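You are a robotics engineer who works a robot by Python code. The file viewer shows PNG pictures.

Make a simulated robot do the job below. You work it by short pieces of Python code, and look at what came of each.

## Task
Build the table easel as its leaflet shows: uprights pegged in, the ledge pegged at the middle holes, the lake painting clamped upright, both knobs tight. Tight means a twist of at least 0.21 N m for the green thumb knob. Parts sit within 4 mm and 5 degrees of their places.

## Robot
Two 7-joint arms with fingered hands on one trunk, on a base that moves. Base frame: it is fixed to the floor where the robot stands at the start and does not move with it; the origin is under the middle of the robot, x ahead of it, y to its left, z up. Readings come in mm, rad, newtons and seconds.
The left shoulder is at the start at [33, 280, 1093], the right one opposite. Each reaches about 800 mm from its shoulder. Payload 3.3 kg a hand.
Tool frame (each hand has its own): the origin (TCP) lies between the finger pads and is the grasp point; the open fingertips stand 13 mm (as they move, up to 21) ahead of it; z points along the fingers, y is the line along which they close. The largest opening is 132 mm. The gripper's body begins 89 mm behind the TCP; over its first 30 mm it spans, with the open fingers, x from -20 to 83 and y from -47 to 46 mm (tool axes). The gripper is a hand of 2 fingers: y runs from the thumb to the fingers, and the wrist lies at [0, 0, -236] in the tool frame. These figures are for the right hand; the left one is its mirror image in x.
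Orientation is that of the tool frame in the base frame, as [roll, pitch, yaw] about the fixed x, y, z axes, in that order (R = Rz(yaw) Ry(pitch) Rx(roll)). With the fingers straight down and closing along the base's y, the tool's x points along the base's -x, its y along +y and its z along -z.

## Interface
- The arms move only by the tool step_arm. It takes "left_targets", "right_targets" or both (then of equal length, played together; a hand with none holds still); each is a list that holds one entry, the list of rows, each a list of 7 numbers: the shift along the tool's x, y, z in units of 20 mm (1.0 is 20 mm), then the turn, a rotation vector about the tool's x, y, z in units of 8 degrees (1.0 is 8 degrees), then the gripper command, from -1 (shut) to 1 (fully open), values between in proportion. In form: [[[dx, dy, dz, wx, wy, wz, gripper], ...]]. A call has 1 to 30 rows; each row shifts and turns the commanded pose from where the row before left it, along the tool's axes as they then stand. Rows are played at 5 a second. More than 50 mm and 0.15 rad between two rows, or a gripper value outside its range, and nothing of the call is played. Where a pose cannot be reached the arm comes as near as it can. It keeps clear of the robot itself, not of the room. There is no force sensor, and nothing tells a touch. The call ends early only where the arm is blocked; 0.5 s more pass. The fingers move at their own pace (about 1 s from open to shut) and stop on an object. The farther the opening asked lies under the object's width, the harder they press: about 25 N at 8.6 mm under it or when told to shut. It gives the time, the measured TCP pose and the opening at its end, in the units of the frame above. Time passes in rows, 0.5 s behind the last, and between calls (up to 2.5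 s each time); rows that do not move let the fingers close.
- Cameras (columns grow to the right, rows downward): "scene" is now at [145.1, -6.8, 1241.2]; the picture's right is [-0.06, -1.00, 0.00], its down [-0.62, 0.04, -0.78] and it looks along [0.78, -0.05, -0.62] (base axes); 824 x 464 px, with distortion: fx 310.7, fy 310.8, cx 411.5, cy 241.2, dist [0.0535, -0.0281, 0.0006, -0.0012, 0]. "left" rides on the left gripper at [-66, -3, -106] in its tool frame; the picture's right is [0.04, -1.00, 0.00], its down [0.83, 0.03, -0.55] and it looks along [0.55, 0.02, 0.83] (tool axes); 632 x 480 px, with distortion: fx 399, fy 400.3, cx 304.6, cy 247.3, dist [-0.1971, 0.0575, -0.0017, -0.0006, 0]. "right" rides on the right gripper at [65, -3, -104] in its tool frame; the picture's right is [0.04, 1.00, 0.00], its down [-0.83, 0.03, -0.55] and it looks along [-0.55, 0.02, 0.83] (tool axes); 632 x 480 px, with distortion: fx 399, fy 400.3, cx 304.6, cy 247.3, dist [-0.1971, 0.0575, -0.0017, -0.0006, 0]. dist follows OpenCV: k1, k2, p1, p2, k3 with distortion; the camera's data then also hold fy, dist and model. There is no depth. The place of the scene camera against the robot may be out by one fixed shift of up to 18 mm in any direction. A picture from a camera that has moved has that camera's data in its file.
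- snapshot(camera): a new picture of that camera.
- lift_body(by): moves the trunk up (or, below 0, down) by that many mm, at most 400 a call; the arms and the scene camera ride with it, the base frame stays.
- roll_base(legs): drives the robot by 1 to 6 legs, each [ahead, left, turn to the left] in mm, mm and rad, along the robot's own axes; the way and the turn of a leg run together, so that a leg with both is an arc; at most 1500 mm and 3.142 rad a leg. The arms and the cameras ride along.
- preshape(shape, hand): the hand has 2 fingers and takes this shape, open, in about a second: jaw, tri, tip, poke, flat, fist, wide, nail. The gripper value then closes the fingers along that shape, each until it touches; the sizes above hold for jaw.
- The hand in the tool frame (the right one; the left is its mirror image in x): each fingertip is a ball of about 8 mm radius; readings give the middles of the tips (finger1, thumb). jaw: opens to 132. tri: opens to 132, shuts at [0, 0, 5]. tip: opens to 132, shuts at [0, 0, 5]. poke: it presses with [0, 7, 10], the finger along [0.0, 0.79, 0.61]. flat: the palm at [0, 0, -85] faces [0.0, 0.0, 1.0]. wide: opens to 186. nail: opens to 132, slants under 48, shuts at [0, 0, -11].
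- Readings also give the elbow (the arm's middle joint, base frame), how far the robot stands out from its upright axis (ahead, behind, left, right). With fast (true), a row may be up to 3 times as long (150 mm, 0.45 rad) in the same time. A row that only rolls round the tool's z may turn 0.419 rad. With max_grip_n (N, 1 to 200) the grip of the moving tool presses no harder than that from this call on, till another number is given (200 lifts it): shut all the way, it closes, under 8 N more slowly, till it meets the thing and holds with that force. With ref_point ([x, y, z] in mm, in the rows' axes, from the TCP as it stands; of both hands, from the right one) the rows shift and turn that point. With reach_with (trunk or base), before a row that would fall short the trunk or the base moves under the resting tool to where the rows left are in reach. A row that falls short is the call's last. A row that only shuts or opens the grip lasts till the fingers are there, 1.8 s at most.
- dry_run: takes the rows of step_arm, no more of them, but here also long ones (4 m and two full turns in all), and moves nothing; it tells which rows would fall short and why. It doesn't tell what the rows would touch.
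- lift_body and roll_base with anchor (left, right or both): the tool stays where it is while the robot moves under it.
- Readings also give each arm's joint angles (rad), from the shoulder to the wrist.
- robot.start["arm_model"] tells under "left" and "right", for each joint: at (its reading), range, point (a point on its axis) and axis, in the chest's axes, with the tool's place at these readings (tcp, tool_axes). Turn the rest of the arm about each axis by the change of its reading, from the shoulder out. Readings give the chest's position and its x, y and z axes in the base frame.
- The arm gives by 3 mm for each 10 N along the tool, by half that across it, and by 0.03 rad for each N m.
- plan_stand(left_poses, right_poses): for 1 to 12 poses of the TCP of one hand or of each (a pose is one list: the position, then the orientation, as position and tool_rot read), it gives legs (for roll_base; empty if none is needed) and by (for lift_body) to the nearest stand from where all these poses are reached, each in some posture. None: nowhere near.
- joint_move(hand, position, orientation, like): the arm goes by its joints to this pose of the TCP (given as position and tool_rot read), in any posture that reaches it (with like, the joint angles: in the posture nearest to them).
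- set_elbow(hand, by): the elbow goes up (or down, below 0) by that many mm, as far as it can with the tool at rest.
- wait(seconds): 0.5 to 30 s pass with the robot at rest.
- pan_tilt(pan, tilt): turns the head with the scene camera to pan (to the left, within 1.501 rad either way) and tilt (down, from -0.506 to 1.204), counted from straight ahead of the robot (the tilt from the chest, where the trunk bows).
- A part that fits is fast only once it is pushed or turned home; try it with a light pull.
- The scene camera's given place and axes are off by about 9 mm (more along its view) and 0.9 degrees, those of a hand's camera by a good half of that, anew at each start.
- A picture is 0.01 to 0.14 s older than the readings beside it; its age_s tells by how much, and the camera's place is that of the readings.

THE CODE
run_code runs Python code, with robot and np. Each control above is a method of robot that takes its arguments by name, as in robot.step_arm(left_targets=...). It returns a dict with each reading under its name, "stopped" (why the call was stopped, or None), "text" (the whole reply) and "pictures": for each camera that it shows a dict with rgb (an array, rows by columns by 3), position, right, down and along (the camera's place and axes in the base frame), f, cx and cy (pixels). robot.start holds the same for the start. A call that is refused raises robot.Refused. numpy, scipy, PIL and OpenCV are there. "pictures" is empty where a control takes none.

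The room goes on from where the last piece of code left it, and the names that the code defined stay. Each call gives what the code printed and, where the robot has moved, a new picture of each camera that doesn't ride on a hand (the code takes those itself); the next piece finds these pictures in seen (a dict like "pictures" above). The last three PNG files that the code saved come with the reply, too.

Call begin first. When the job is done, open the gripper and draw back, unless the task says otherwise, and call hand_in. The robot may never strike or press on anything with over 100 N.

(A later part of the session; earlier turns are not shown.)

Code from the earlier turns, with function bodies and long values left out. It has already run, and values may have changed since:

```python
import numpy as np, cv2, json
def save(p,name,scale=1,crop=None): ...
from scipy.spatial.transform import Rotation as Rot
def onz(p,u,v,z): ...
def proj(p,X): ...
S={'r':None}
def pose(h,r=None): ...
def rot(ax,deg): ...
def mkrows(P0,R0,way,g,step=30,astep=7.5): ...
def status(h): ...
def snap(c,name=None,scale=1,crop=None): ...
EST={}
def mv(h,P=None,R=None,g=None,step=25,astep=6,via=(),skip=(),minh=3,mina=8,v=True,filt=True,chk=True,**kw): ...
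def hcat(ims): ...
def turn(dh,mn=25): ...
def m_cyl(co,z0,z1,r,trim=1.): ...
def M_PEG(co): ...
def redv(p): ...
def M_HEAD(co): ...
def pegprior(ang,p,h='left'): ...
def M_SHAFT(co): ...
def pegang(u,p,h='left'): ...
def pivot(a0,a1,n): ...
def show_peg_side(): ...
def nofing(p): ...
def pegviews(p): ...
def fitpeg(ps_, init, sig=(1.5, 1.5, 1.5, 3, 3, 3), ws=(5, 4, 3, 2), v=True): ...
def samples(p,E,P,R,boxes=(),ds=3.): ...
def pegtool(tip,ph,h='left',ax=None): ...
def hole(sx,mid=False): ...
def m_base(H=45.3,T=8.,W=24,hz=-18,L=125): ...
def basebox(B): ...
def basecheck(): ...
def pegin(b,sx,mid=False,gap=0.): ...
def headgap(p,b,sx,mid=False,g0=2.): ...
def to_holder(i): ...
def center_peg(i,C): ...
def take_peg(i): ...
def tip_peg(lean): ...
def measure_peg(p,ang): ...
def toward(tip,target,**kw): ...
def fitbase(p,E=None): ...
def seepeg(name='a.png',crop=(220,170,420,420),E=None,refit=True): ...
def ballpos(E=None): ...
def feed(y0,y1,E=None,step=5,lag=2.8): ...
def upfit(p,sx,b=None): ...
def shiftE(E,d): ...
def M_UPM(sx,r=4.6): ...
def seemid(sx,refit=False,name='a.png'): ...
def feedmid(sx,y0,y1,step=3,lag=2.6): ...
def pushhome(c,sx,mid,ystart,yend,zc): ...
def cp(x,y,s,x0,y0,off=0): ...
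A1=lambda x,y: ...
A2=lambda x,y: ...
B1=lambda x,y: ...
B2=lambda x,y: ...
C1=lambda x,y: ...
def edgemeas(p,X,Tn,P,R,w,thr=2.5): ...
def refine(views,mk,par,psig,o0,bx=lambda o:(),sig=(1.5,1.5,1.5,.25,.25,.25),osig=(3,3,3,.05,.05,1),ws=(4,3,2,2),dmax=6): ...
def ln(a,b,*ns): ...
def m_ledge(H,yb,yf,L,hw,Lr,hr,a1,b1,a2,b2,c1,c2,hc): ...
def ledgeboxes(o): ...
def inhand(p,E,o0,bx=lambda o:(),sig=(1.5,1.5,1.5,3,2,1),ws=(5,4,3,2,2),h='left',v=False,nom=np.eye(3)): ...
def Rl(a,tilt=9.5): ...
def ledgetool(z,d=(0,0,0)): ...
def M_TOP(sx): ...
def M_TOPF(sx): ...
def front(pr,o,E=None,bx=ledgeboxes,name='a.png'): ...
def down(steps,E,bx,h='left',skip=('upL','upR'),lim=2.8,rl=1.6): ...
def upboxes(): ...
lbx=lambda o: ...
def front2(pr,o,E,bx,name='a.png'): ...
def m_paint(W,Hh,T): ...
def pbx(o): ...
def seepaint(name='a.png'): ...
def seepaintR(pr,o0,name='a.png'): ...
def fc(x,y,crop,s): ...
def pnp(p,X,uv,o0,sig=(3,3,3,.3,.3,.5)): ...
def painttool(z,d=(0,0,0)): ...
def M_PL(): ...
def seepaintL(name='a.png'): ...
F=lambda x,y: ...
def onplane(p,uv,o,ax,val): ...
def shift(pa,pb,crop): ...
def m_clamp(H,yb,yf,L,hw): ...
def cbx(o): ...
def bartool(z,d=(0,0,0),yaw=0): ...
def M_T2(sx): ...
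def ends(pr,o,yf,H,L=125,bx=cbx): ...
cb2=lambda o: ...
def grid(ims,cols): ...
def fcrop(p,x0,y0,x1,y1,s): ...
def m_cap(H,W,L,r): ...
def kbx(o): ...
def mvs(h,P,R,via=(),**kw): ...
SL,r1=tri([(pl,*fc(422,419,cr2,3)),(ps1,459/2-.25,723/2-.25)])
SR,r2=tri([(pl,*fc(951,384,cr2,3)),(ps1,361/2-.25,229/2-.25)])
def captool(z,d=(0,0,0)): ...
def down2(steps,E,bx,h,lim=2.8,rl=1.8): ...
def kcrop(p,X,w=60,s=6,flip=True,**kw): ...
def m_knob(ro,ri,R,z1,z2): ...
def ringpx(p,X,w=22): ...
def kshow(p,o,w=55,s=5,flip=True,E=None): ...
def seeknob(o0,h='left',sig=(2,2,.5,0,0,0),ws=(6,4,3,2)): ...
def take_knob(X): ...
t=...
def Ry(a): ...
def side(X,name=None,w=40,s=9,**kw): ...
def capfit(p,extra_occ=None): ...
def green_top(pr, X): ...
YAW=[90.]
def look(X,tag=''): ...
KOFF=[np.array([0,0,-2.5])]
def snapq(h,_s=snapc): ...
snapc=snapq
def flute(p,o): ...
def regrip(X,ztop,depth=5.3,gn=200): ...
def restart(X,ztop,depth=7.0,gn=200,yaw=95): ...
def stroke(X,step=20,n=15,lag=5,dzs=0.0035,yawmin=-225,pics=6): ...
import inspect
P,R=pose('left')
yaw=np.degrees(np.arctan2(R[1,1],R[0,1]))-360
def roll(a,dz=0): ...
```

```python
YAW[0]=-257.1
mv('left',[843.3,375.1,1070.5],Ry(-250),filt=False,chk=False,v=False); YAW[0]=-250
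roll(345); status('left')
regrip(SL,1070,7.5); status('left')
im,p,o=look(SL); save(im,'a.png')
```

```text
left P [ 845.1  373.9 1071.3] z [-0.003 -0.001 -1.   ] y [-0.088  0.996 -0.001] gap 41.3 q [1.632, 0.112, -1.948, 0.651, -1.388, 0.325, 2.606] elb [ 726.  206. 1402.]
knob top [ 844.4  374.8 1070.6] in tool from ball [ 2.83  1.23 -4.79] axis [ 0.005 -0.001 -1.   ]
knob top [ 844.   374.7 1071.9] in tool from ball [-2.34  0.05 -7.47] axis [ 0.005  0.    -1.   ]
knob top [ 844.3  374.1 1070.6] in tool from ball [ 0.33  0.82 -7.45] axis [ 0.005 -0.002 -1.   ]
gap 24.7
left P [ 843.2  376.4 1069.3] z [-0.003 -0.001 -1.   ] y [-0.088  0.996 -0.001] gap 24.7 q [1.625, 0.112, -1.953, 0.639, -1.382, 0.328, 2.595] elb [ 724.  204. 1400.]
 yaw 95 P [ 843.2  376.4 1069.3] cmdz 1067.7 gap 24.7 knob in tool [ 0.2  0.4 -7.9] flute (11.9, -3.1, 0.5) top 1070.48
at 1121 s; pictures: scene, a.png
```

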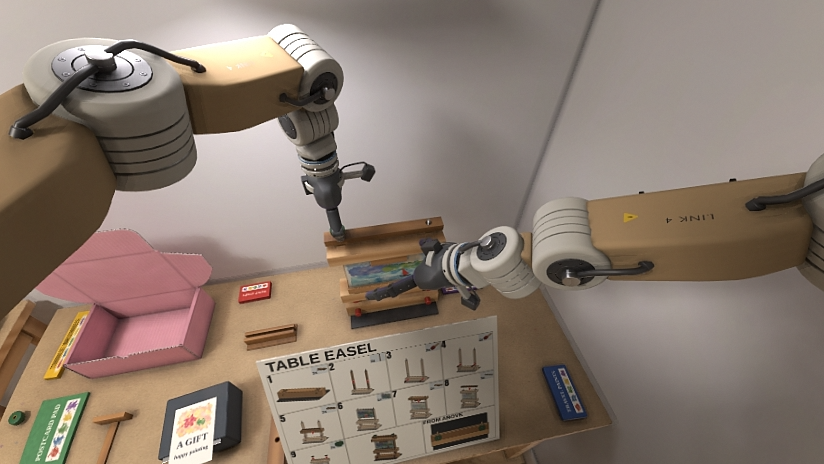

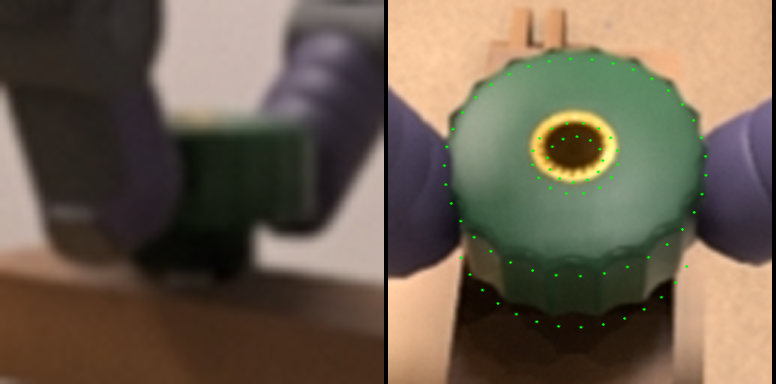

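```python
t=stroke(SL,step=15,n=22,dzs=0.002); print(t)
```

```text
yaw 95 P [ 843.2  376.4 1069.3] cmdz 1067.7 gap 24.7 knob in tool [ 1.6  0.3 -8.3] flute (13.2, -1.8, 0.58) top 1070.48
 yaw 80 P [ 843.3  374.9 1068.6] cmdz 1067.7 gap 23.9 knob in tool [ 1.6  0.1 -7.6] flute (19.2, -1.0, 0.57) top 1070.39
 yaw 65 P [ 843.7  374.6 1068.5] cmdz 1067.7 gap 23.9 knob in tool [ 1.9  0.1 -7.4] flute (3.3, -1.7, 0.61) top 1070.29
 yaw 50 P [ 842.7  376.  1068.8] cmdz 1067.6 gap 23.9 knob in tool [ 2.   0.1 -7.5] flute (7.9, -2.1, 0.61) top 1070.22
 yaw 35 P [ 843.9  376.5 1068.1] cmdz 1067.6 gap 24.2 knob in tool [ 2.   0.1 -7.4] flute (12.8, -2.2, 0.61) top 1070.24
 yaw 20 P [ 844.   374.6 1068. ] cmdz 1067.6 gap 24.2 knob in tool [ 2.   0.2 -7.6] flute (18.0, -2.0, 0.6) top 1071.71
 yaw 5 P [ 843.2  375.7 1068.6] cmdz 1067.6 gap 24.0 knob in tool [ 1.9  0.3 -7.3] flute (3.3, -2.0, 0.63) top 1071.64
 yaw -10 P [ 843.1  376.  1068.5] cmdz 1067.5 gap 24.0 knob in tool [ 2.3  0.3 -7. ] flute (8.4, -1.6, 0.58) top 1069.43
 yaw -25 P [ 843.1  375.9 1068.7] cmdz 1067.5 gap 24.0 knob in tool [ 2.3  0.3 -6.7] flute (14.2, -1.1, 0.56) top 1069.08
 yaw -40 P [ 842.9  376.6 1068.2] cmdz 1067.5 gap 24.0 knob in tool [ 2.6  0.4 -6.7] flute (19.5, -0.5, 0.56) top 1068.84
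 yaw -55 P [ 843.3  376.4 1068. ] cmdz 1067.4 gap 24.3 knob in tool [ 2.5  0.4 -7.1] flute (4.8, -0.2, 0.57) top 1084.69
 yaw -70 P [ 843.2  375.9 1067.8] cmdz 1067.4 gap 24.2 knob in tool [ 2.7  0.4 -6.7] flute (9.7, -0.3, 0.52) top 1070.85
 yaw -85 P [ 843.3  378.1 1067. ] cmdz 1067.4 gap 24.2 knob in tool [ 2.8  0.5 -6.7] flute (14.0, -1.2, 0.5) top 1071.14
 yaw -100 P [ 843.7  377.9 1067.1] cmdz 1067.3 gap 24.2 knob in tool [ 3.   0.4 -6.3] flute (19.1, -1.1, 0.56) top 1068.58
 yaw -115 P [ 843.9  376.6 1069.1] cmdz 1067.3 gap 24.1 knob in tool [ 3.   0.3 -6.4] flute (3.9, -1.2, 0.53) top 1069.15
 yaw -130 P [ 843.5  376.6 1069.4] cmdz 1067.3 gap 23.9 knob in tool [ 3.   0.1 -6.1] flute (9.5, -0.4, 0.52) top 1069.27
 yaw -145 P [ 843.8  376.1 1069.1] cmdz 1067.3 gap 23.8 knob in tool [ 3.1  0.1 -6.4] flute (14.5, -0.3, 0.52) top 1071.13
 yaw -160 P [ 842.8  376.5 1068.2] cmdz 1067.2 gap 24.0 knob in tool [ 3.6  0.1 -5.7] flute (0.2, 0.1, 0.55) top 1071.05
 yaw -175 P [ 843.2  376.8 1068.5] cmdz 1067.2 gap 24.5 knob in tool [ 3.3  0.1 -5.9] flute (5.5, 0.5, 0.56) top 1069.38
 yaw -190 P [ 842.9  376.7 1068.4] cmdz 1067.2 gap 24.5 knob in tool [ 3.2  0.1 -6. ] flute (10.8, 0.6, 0.59) top 1069.69
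 yaw -205 P [ 843.4  376.2 1069.8] cmdz 1067.1 gap 23.2 knob in tool [ 3.1  0.5 -6.2] flute (15.8, 0.9, 0.58) top 1069.54
 yaw -220 P [ 844.1  377.3 1068.6] cmdz 1067.1 gap 23.8 knob in tool [ 3.   0.5 -6.6] flute (1.2, 1.0, 0.61) top 1075.6
2.7999999999999985
at 1140 s; pictures: scene, a.png
```

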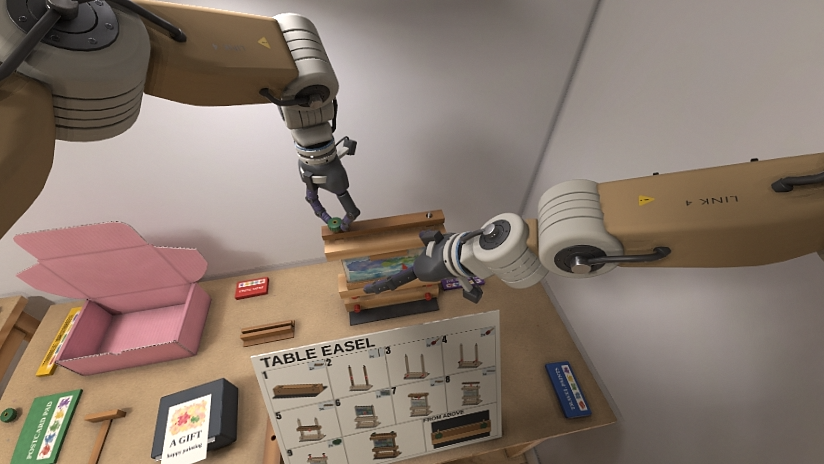

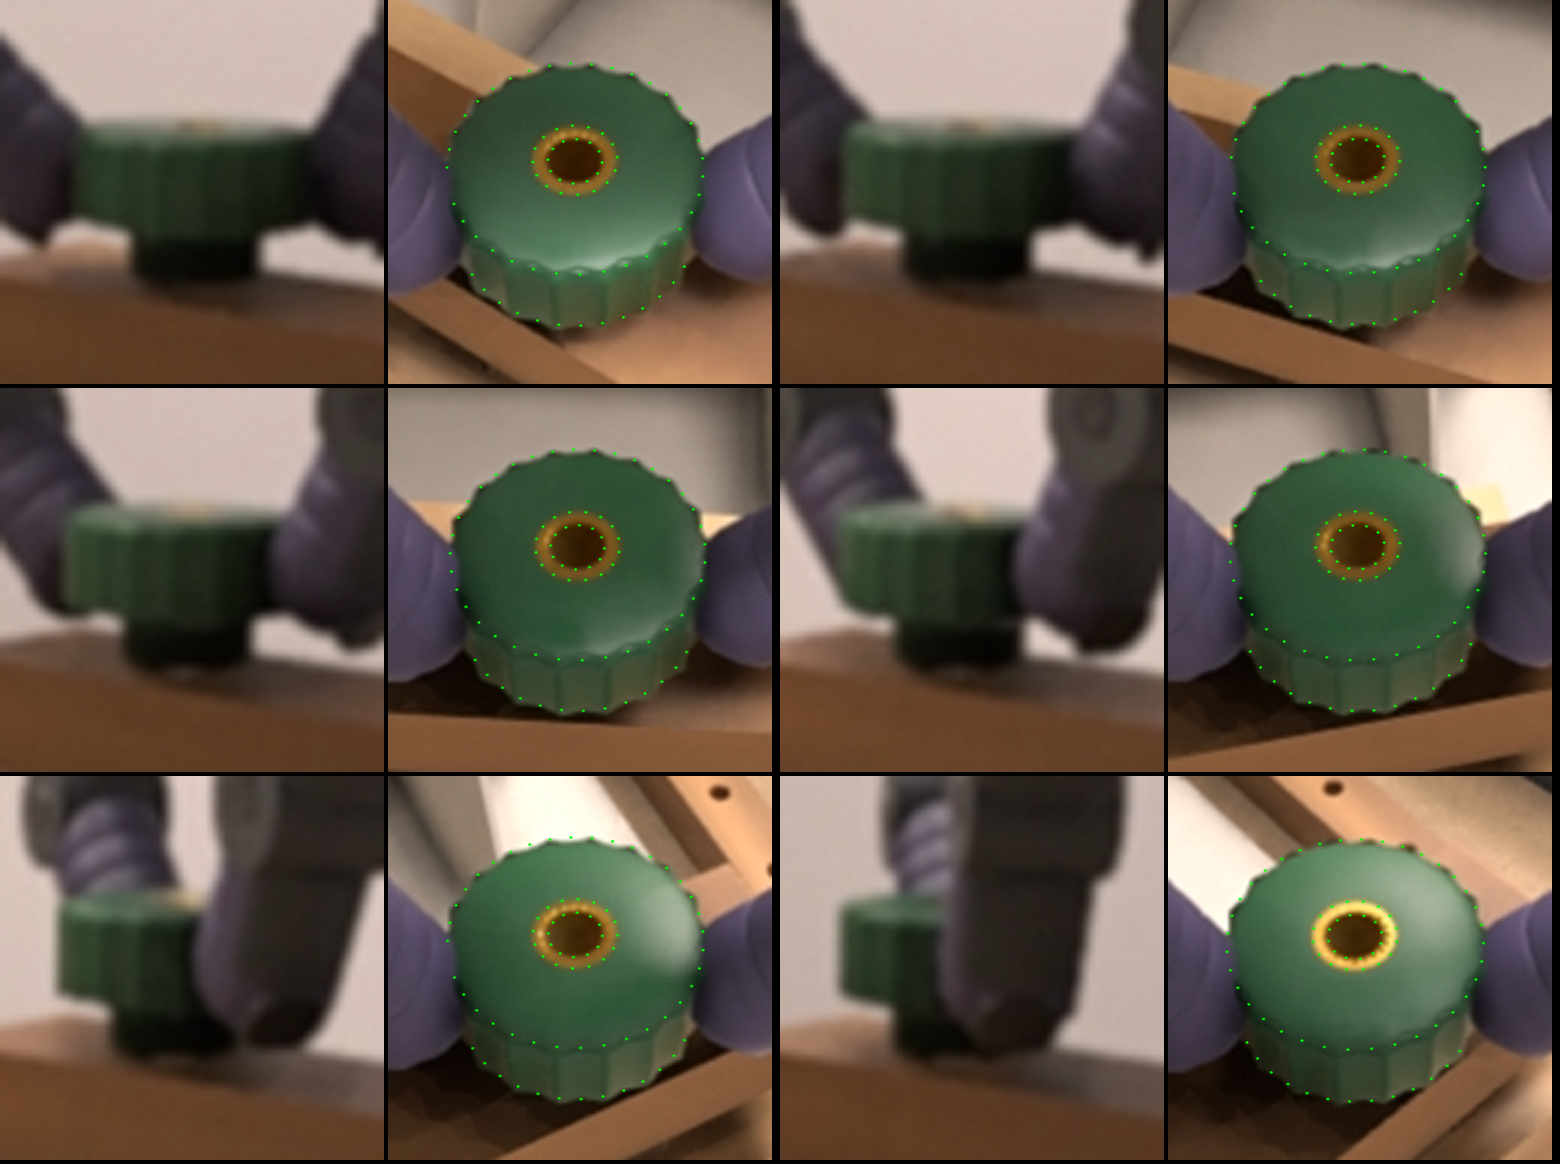

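```python
restart(SL,1069.5,depth=7.0)
t=stroke(SL,step=15,n=22,dzs=0.002); print(t)
```

```text
knob top [ 842.8  375.  1070.2] in tool from ball [ 1.61 -0.23 -6.91] axis [ 0.004 -0.008 -1.   ]
knob top [ 842.9  375.  1070.2] in tool from ball [ 1.08 -0.41 -7.29] axis [ 0.004 -0.008 -1.   ]
knob top [ 843.6  374.4 1070.8] in tool from ball [-0.46  0.26 -7.08] axis [ 0.003 -0.008 -1.   ]
gap 23.3
 yaw 95 P [ 842.3  374.4 1068. ] cmdz 1067.3 gap 23.3 knob in tool [-0.2 -0.2 -7.5] flute (1.3, 6.2, 0.56) top 1069.36
 yaw 80 P [ 842.   374.4 1068.4] cmdz 1067.2 gap 23.3 knob in tool [-0.2 -0.1 -7.2] flute (5.8, 5.4, 0.56) top 1069.28
 yaw 65 P [ 840.5  374.8 1068.7] cmdz 1067.2 gap 23.2 knob in tool [-0.2 -0.1 -6.8] flute (10.3, 5.4, 0.6) top 1069.58
 yaw 50 P [ 841.7  375.1 1068.2] cmdz 1067.2 gap 23.2 knob in tool [ 0.1 -0.  -6.3] flute (15.3, 5.1, 0.58) top 1069.97
 yaw 35 P [ 841.7  375.5 1067.9] cmdz 1067.2 gap 23.2 knob in tool [-0.2 -0.  -6.8] flute (0.0, 5.1, 0.62) top 1069.71
 yaw 20 P [ 841.7  375.1 1068.1] cmdz 1067.1 gap 23.2 knob in tool [-0.1  0.  -6.6] flute (5.4, 5.2, 0.63) top 1069.71
 yaw 5 P [ 841.3  375.2 1068.2] cmdz 1067.1 gap 23.1 knob in tool [-0.2  0.1 -6.7] flute (10.0, 5.0, 0.62) top 1071.34
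 yaw -10 P [ 841.2  376.  1067.4] cmdz 1067.1 gap 23.1 knob in tool [ 0.1  0.2 -6.3] flute (15.4, 5.1, 0.59) top 1071.54
 yaw -25 P [ 841.5  376.4 1067.6] cmdz 1067.0 gap 23.1 knob in tool [-0.   0.2 -6.4] flute (0.9, 5.9, 0.55) top 1069.67
 yaw -40 P [ 841.7  375.8 1067.6] cmdz 1067.0 gap 23.1 knob in tool [ 0.3  0.2 -6.1] flute (6.7, 6.8, 0.59) top 1068.5
 yaw -55 P [ 841.5  375.6 1067.8] cmdz 1067.0 gap 23.1 knob in tool [ 0.1  0.2 -6.4] flute (12.0, 7.0, 0.56) top 1068.49
 yaw -70 P [ 841.1  375.5 1067.6] cmdz 1066.9 gap 23.1 knob in tool [ 0.3  0.3 -6.2] flute (16.8, 6.6, 0.53) top 1069.53
 yaw -85 P [ 841.   375.3 1067.7] cmdz 1066.9 gap 23.1 knob in tool [ 0.1  0.2 -6.3] flute (1.0, 5.9, 0.51) top 1069.62
 yaw -100 P [ 842.7  376.8 1068.6] cmdz 1066.9 gap 23.2 knob in tool [ 0.5  0.3 -5.7] flute (5.7, 5.5, 0.55) top 1070.31
 yaw -115 P [ 842.8  376.8 1068.3] cmdz 1066.9 gap 23.2 knob in tool [ 0.3  0.2 -6. ] flute (10.8, 5.9, 0.56) top 1070.27
 yaw -130 P [ 841.9  375.7 1068.8] cmdz 1066.8 gap 23.2 knob in tool [ 0.6  0.3 -5.8] flute (15.8, 5.8, 0.55) top 1069.87
 yaw -145 P [ 842.4  375.8 1069. ] cmdz 1066.8 gap 23.2 knob in tool [ 0.6  0.2 -5.7] flute (1.4, 6.2, 0.54) top 1071.43
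 yaw -160 P [ 842.3  375.3 1068.9] cmdz 1066.8 gap 23.2 knob in tool [ 0.7  0.2 -5.5] flute (6.1, 6.0, 0.56) top 1069.81
 yaw -175 P [ 842.   375.4 1068.9] cmdz 1066.7 gap 23.2 knob in tool [ 0.8  0.1 -5.3] flute (11.8, 6.8, 0.58) top 1071.26
 yaw -190 P [ 842.4  375.7 1068.8] cmdz 1066.7 gap 23.2 knob in tool [ 0.9  0.1 -5.3] flute (17.3, 7.2, 0.6) top 1070.21
 yaw -205 P [ 840.9  377.4 1069.6] cmdz 1066.7 gap 23.2 knob in tool [ 0.4  0.  -5.9] flute (2.9, 7.9, 0.6) top 1069.6
 yaw -220 P [ 840.7  377.1 1069.5] cmdz 1066.6 gap 23.2 knob in tool [ 0.3  0.1 -6. ] flute (8.0, 8.0, 0.59) top 1084.47
1.7999999999999998
at 1172 s; pictures: scene, a.png
```

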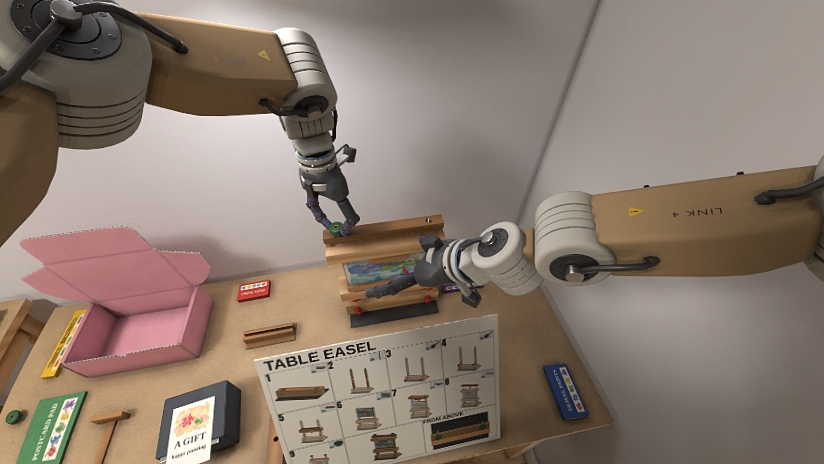

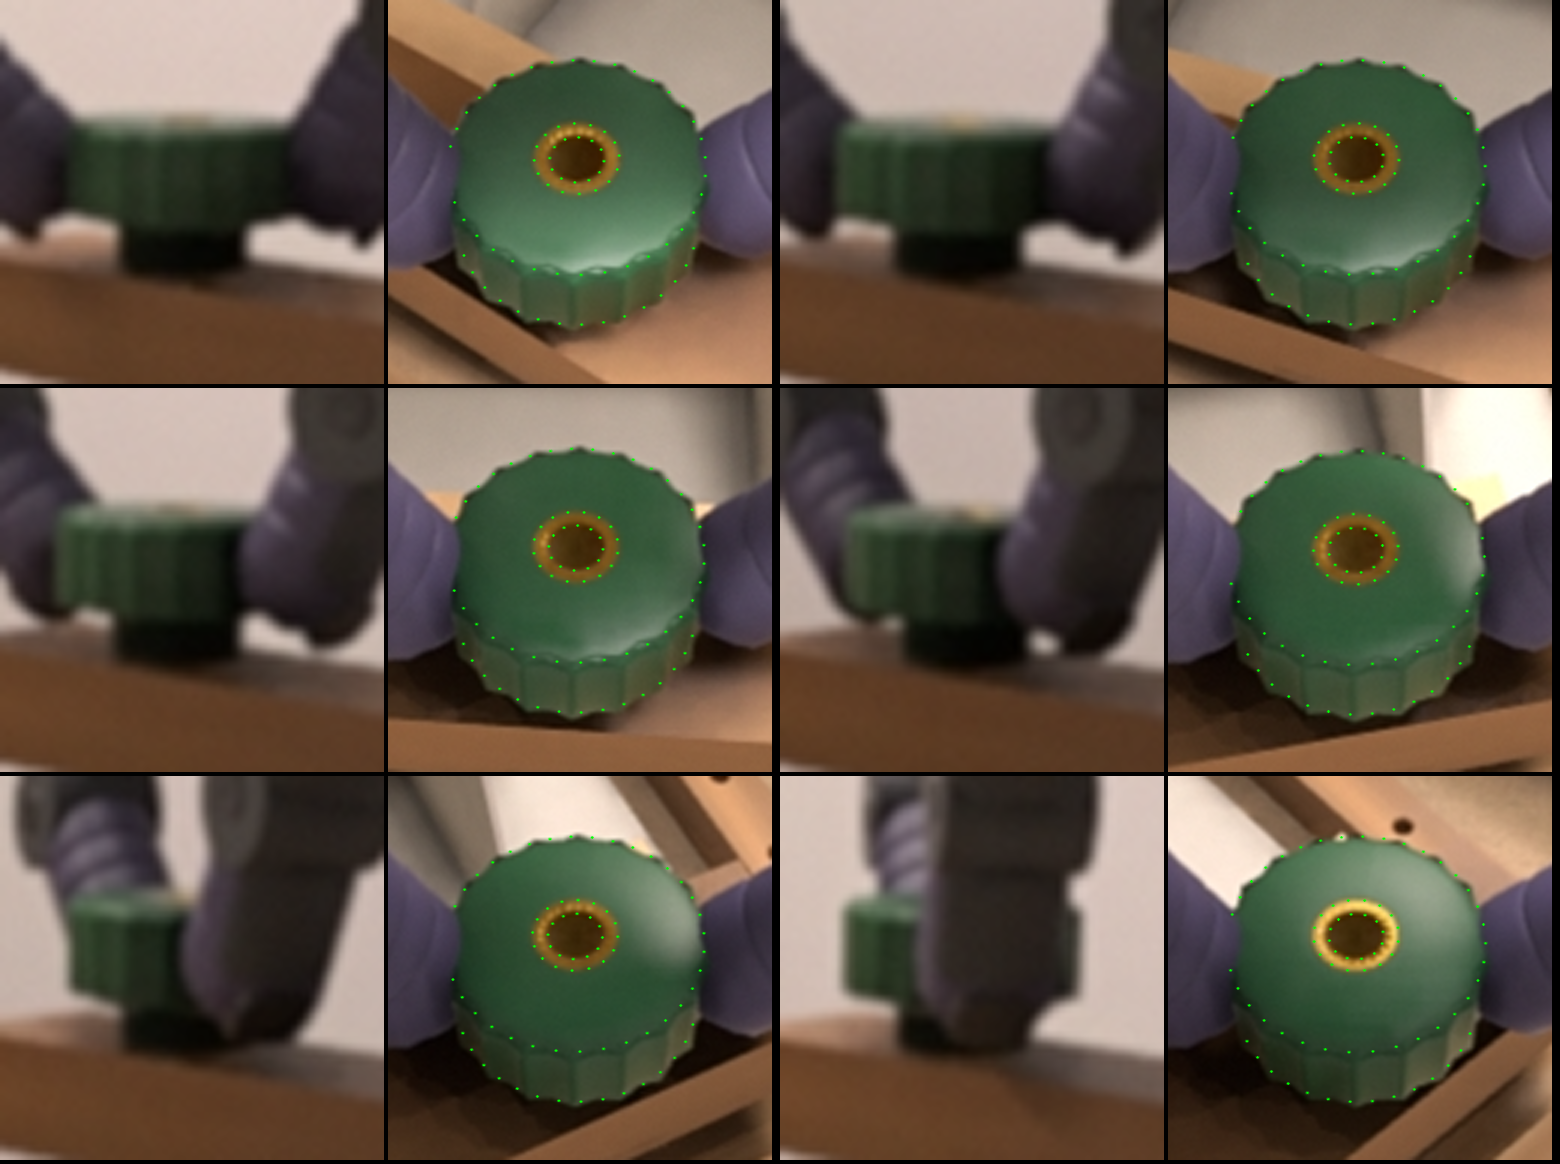

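```python
restart(SL,1069.0,depth=7.0)
t=stroke(SL,step=12,n=27,dzs=0.002,lag=4); print(t)
```

```text
knob top [ 841.9  375.6 1069.7] in tool from ball [-0.69  1.15 -5.57] axis [ 0.005 -0.007 -1.   ]
knob top [ 842.9  375.1 1069.2] in tool from ball [ 0.37 -0.31 -7.14] axis [ 0.006 -0.009 -1.   ]
gap 27.3
 yaw 95 P [ 842.9  376.3 1066.5] cmdz 1065.2 gap 27.3 knob in tool [ 0.9 -0.5 -7.4] flute (8.8, -6.2, 0.58) top 1068.65
 yaw 83 P [ 842.   377.9 1067.9] cmdz 1065.2 gap 26.9 knob in tool [ 0.4 -0.4 -7.2] flute (1.9, -1.5, 0.57) top 1068.81
lag 4.699999999999999
4.699999999999999
at 1187 s; pictures: scene, a.png
```

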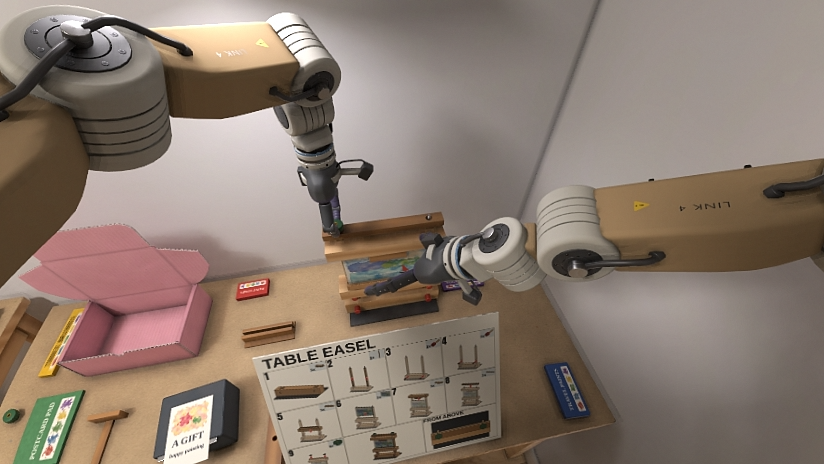

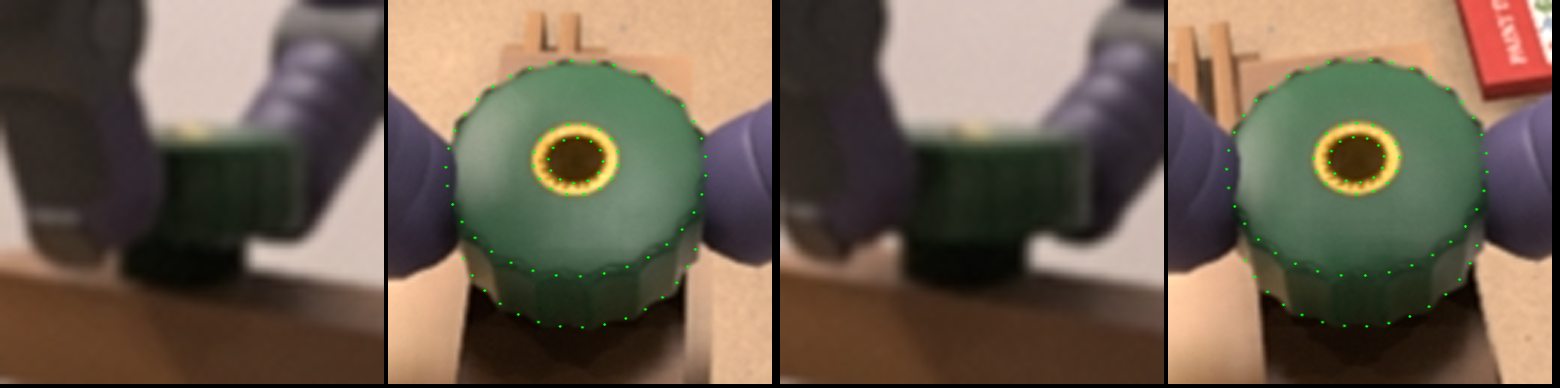

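```python
def yawerr():
    P,R=pose('left'); return round(float(Rot.from_matrix(R@EST['left'][1].T).as_rotvec()[2]*1000),1)
def relpose(p1,p2,dbg=False):
    g1=cv2.cvtColor(p1['rgb'],cv2.COLOR_RGB2GRAY); g2=cv2.cvtColor(p2['rgb'],cv2.COLOR_RGB2GRAY)
    m=np.full(g1.shape,255,np.uint8); m[185:,:]=0 if False else m[185:,:]
    P,R=p1['poses']['left']; c=proj(p1,P[None])[0]; m[int(c[1])-75:,:]=0
    pts=cv2.goodFeaturesToTrack(g1,200,0.01,8,mask=m,blockSize=7)
    a=g1.astype(np.float32); b=g2.astype(np.float32); b=np.clip((b-b[m>0].mean())/b[m>0].std()*a[m>0].std()+a[m>0].mean(),0,255).astype(np.uint8)
    q,st,er=cv2.calcOpticalFlowPyrLK(g1,b,pts,None,winSize=(21,21),maxLevel=3); k=st[:,0]==1
    u1=pts[k,0].astype(float); u2=q[k,0].astype(float)
    X=np.array([onz(p1,*u,750) for u in u1]).reshape(-1,3); 
    return u1,u2,X
print(yawerr()); p=snapc('left'); save(p['rgb'],'b.png')
ims=[]
for i in range(4):
    roll(-5); im,p,o=look(SL); ims.append(im); print('   yawerr',yawerr())
save(grid(ims,2),'a.png')
```

```text
6.4
 yaw 78 P [ 842.4  378.1 1067.8] cmdz 1065.2 gap 26.8 knob in tool [ 0.8 -0.4 -6.8] flute (16.9, -1.5, 0.56) top 1068.57
   yawerr 8.7
 yaw 73 P [ 842.   378.  1066.3] cmdz 1065.2 gap 26.8 knob in tool [ 0.7 -0.4 -6.8] flute (11.9, -1.6, 0.57) top 1068.65
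   yawerr 9.0
 yaw 68 P [ 842.1  376.6 1066.6] cmdz 1065.2 gap 26.8 knob in tool [ 0.9 -0.4 -6.6] flute (6.5, -1.9, 0.6) top 1068.57
   yawerr 7.2
 yaw 63 P [ 841.7  376.9 1066.6] cmdz 1065.2 gap 26.8 knob in tool [ 1.  -0.3 -6.3] flute (2.5, -1.1, 0.59) top 1068.75
   yawerr 9.5
at 1190 s; pictures: scene, b.png, a.png
```

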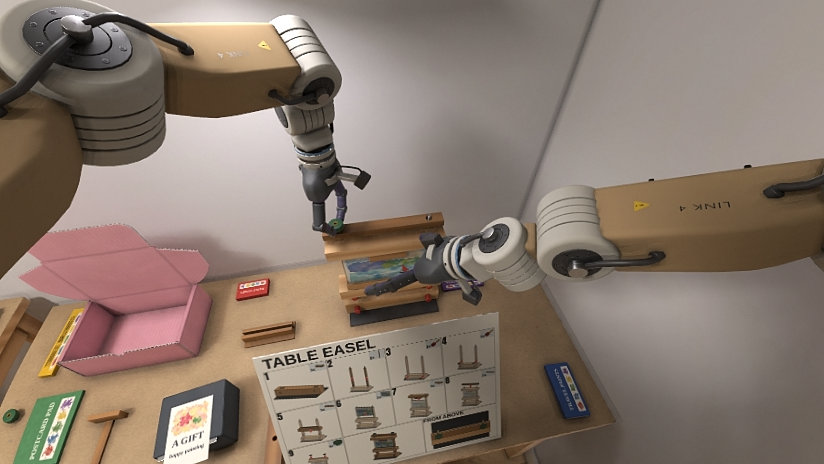

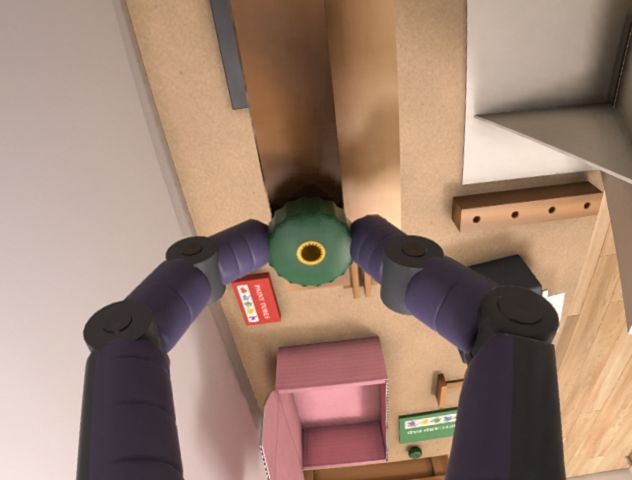

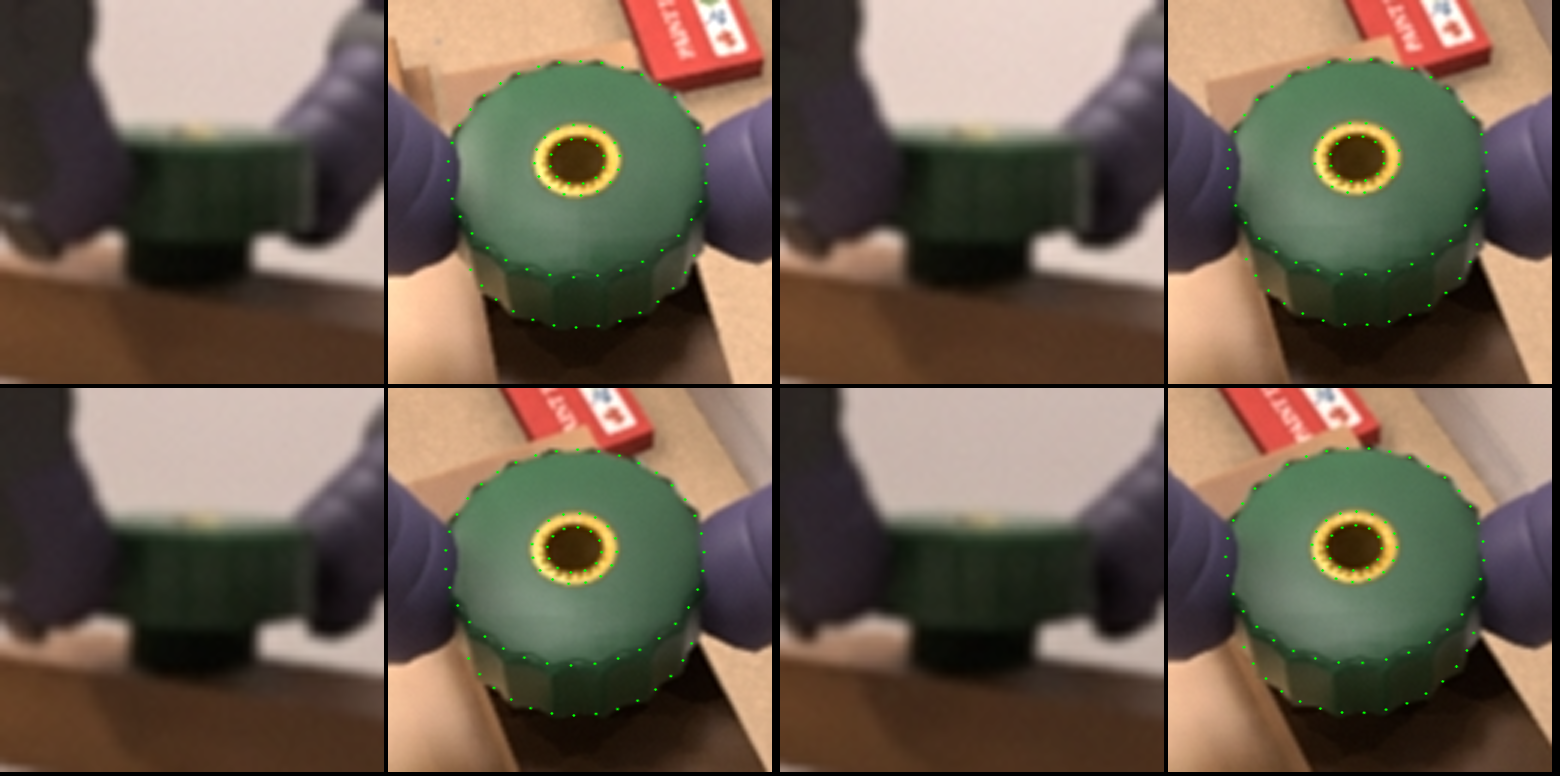

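```python
def stroke2(X,step=10,n=30,lag=4,yawmin=-225,pics=4,dzs=0.002,emax=99):
    im,p,o=look(X); ims=[im]; last=flute(p,o)[1]; tot=0
    import io,contextlib
    for i in range(n):
        if YAW[0]-step<yawmin: break
        roll(-step,-dzs*step)
        with contextlib.redirect_stdout(io.StringIO()): im,p,o=look(X)
        ims.append(im); F=flute(p,o); f=F[1]; tot+=(f-last+4)%20-4; last=f
        print('yaw',YAW[0],'P',pose('left')[0].round(1),'gap',S['r']['left_finger_gap'],'k',(KOFF[0]-[0,0,5]).round(1),'flute',F,'lag',round(tot,1),'yawerr',yawerr())
        if tot>lag or yawerr()>emax: break
    save(grid(ims[-pics:],2),'a.png'); return tot
stroke2(SL,10,30,4)
```

```text
yaw 63 P [ 841.7  376.9 1066.6] cmdz 1065.2 gap 26.8 knob in tool [ 1.1 -0.3 -6.1] flute (2.3, -1.3, 0.59) top 1068.75
yaw 53 P [ 841.7  376.3 1066.6] gap 26.6 k [ 1.1 -0.3 -6.1] flute (13.7, 0.2, 0.6) lag 1.5 yawerr 7.0
yaw 43 P [ 841.9  376.7 1066.4] gap 26.5 k [ 1.3 -0.3 -6.2] flute (5.0, 1.4, 0.61) lag 2.7 yawerr 8.5
yaw 33 P [ 841.9  376.7 1066.4] gap 26.5 k [ 1.4 -0.3 -6.3] flute (16.5, 2.9, 0.62) lag 4.2 yawerr 13.1
at 1193 s; pictures: scene, a.png
```

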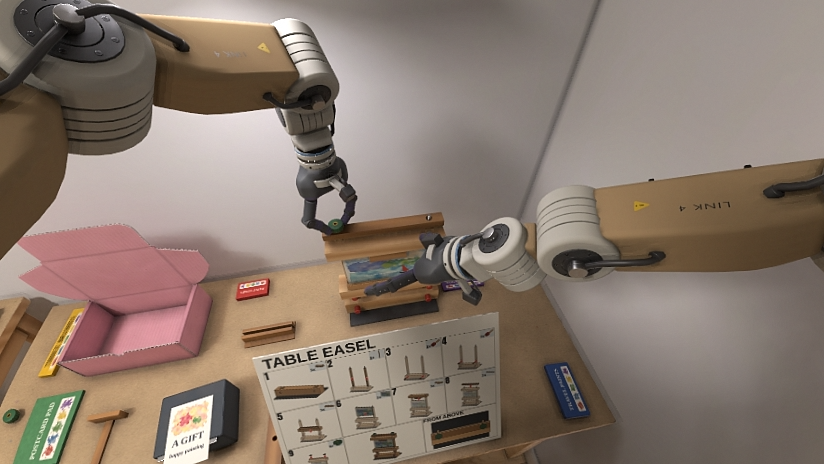

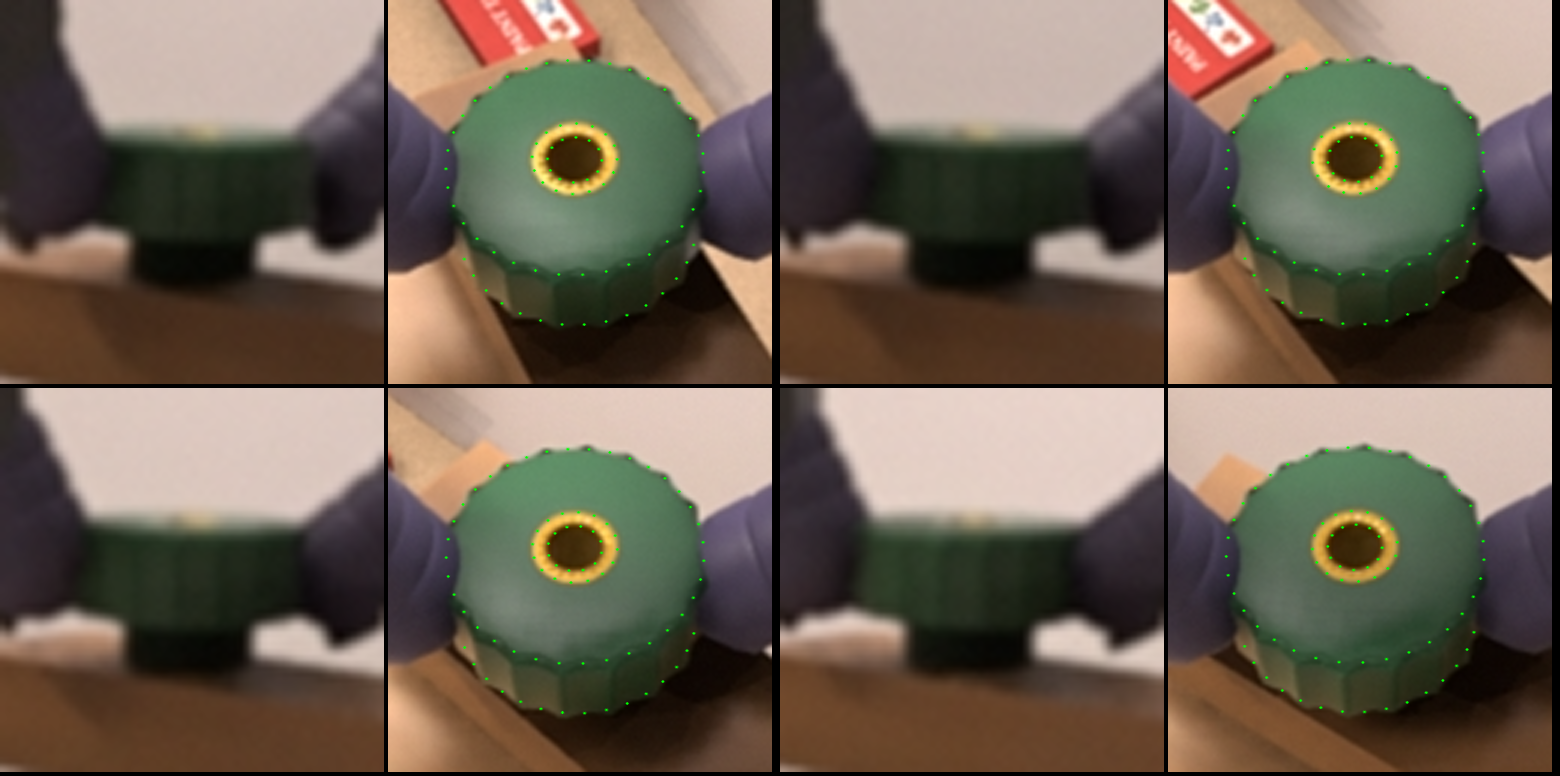

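```python
sc0=snap('scene') if False else None
pr0=snapc('right')
stroke2(SL,6,5,8)
pr1=snapc('right'); save(hcat([pr0['rgb'],pr1['rgb']]),'b.png')
```

```text
yaw 33 P [ 841.9  376.7 1066.4] cmdz 1065.1 gap 26.5 knob in tool [ 1.4 -0.3 -6.3] flute (16.3, 2.7, 0.61) top 1068.65
yaw 27 P [ 842.2  377.1 1066.4] gap 26.5 k [ 1.4 -0.3 -6.8] flute (12.4, 4.8, 0.61) lag 2.1 yawerr 10.8
yaw 21 P [ 842.   377.  1066.5] gap 26.5 k [ 1.8 -0.3 -6.7] flute (8.0, 6.6, 0.62) lag 3.9 yawerr 8.5
yaw 15 P [ 842.1  376.6 1066.5] gap 26.5 k [ 1.9 -0.4 -6.8] flute (3.0, 7.4, 0.62) lag 4.7 yawerr 12.2
yaw 9 P [ 841.9  377.1 1066.5] gap 26.5 k [ 2.  -0.3 -6.6] flute (17.1, 7.5, 0.62) lag 4.8 yawerr 13.0
yaw 3 P [ 842.   376.7 1066.5] gap 26.5 k [ 2.  -0.4 -6.8] flute (11.6, 8.2, 0.6) lag 5.5 yawerr 6.7
at 1196 s; pictures: scene, a.png, b.png
```

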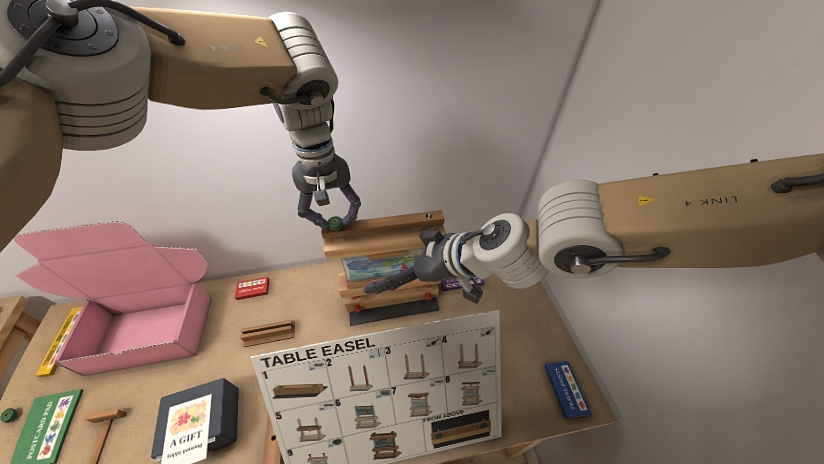

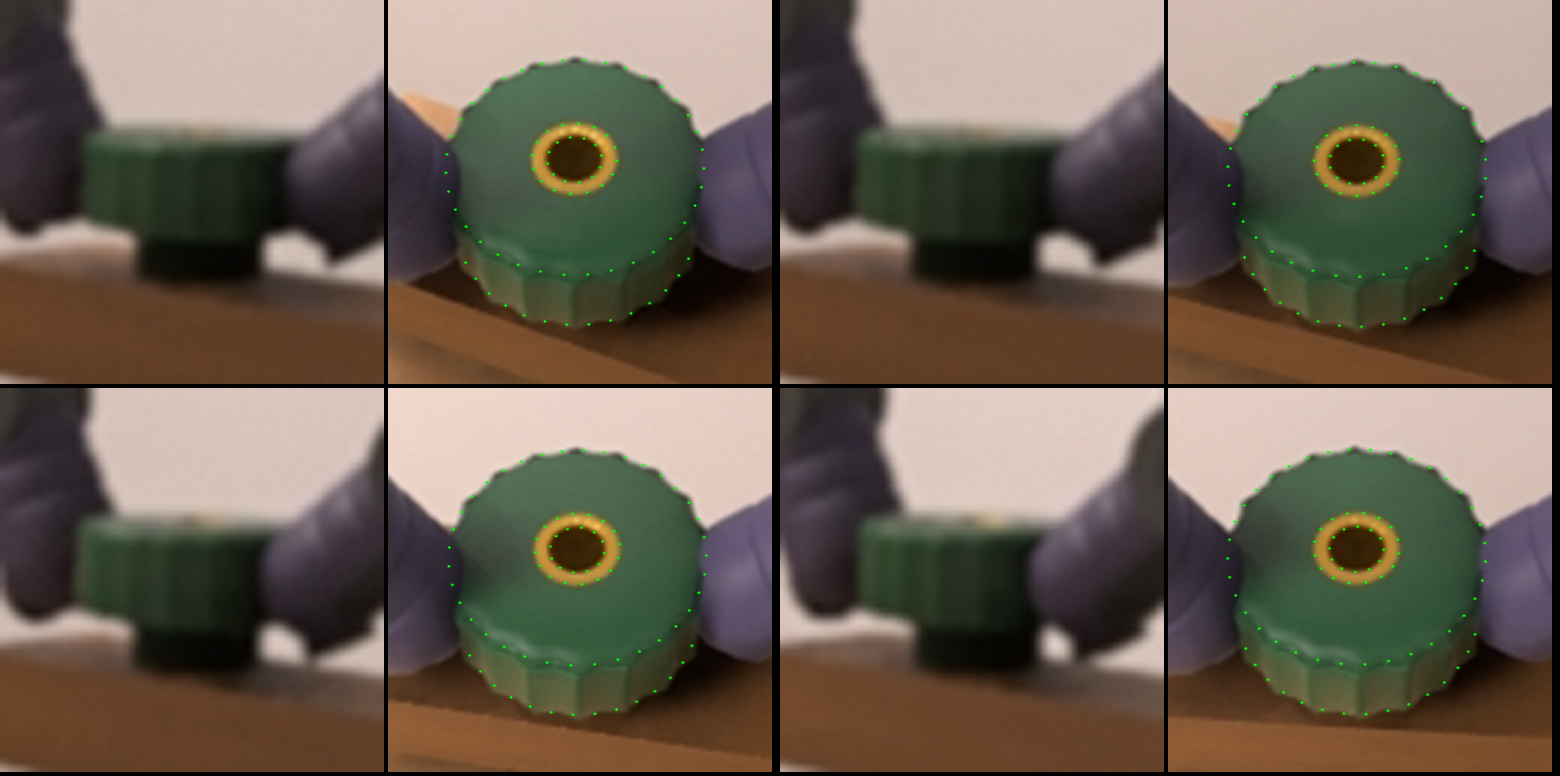

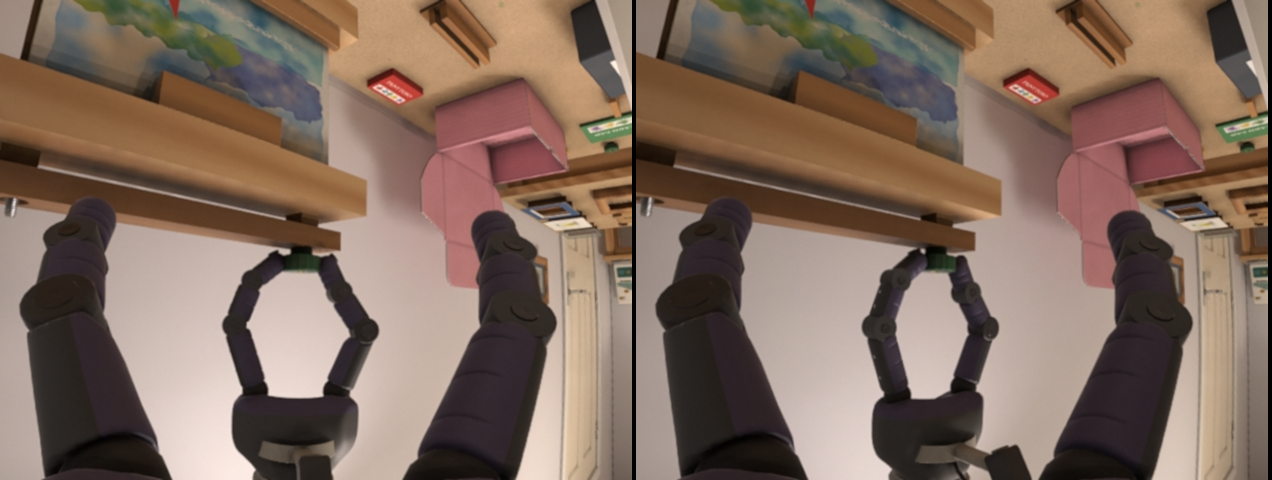

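```python
stroke2(SL,8,14,8)
pr1=snapc('right'); save(hcat([pr0['rgb'],pr1['rgb']]),'b.png')
```

```text
yaw 3 P [ 842.   376.7 1066.5] cmdz 1065.1 gap 26.5 knob in tool [ 2.  -0.4 -6.8] flute (11.5, 8.1, 0.6) top 1070.23
yaw -5 P [ 841.8  376.7 1066.5] gap 26.5 k [ 2.  -0.5 -6.8] flute (4.4, 8.9, 0.63) lag 0.8 yawerr 10.3
yaw -13 P [ 841.   376.3 1068.3] gap 25.5 k [ 4.6 -1.  -6.7] flute (1.1, -6.0, 0.62) lag 5.9 yawerr 1.9
yaw -21 P [ 842.6  376.7 1068.4] gap 24.6 k [ 6.1 -1.1 -6.6] flute (0.9, 1.6, 0.59) lag 13.5 yawerr 6.6
at 1200 s; pictures: scene, a.png, b.png
```

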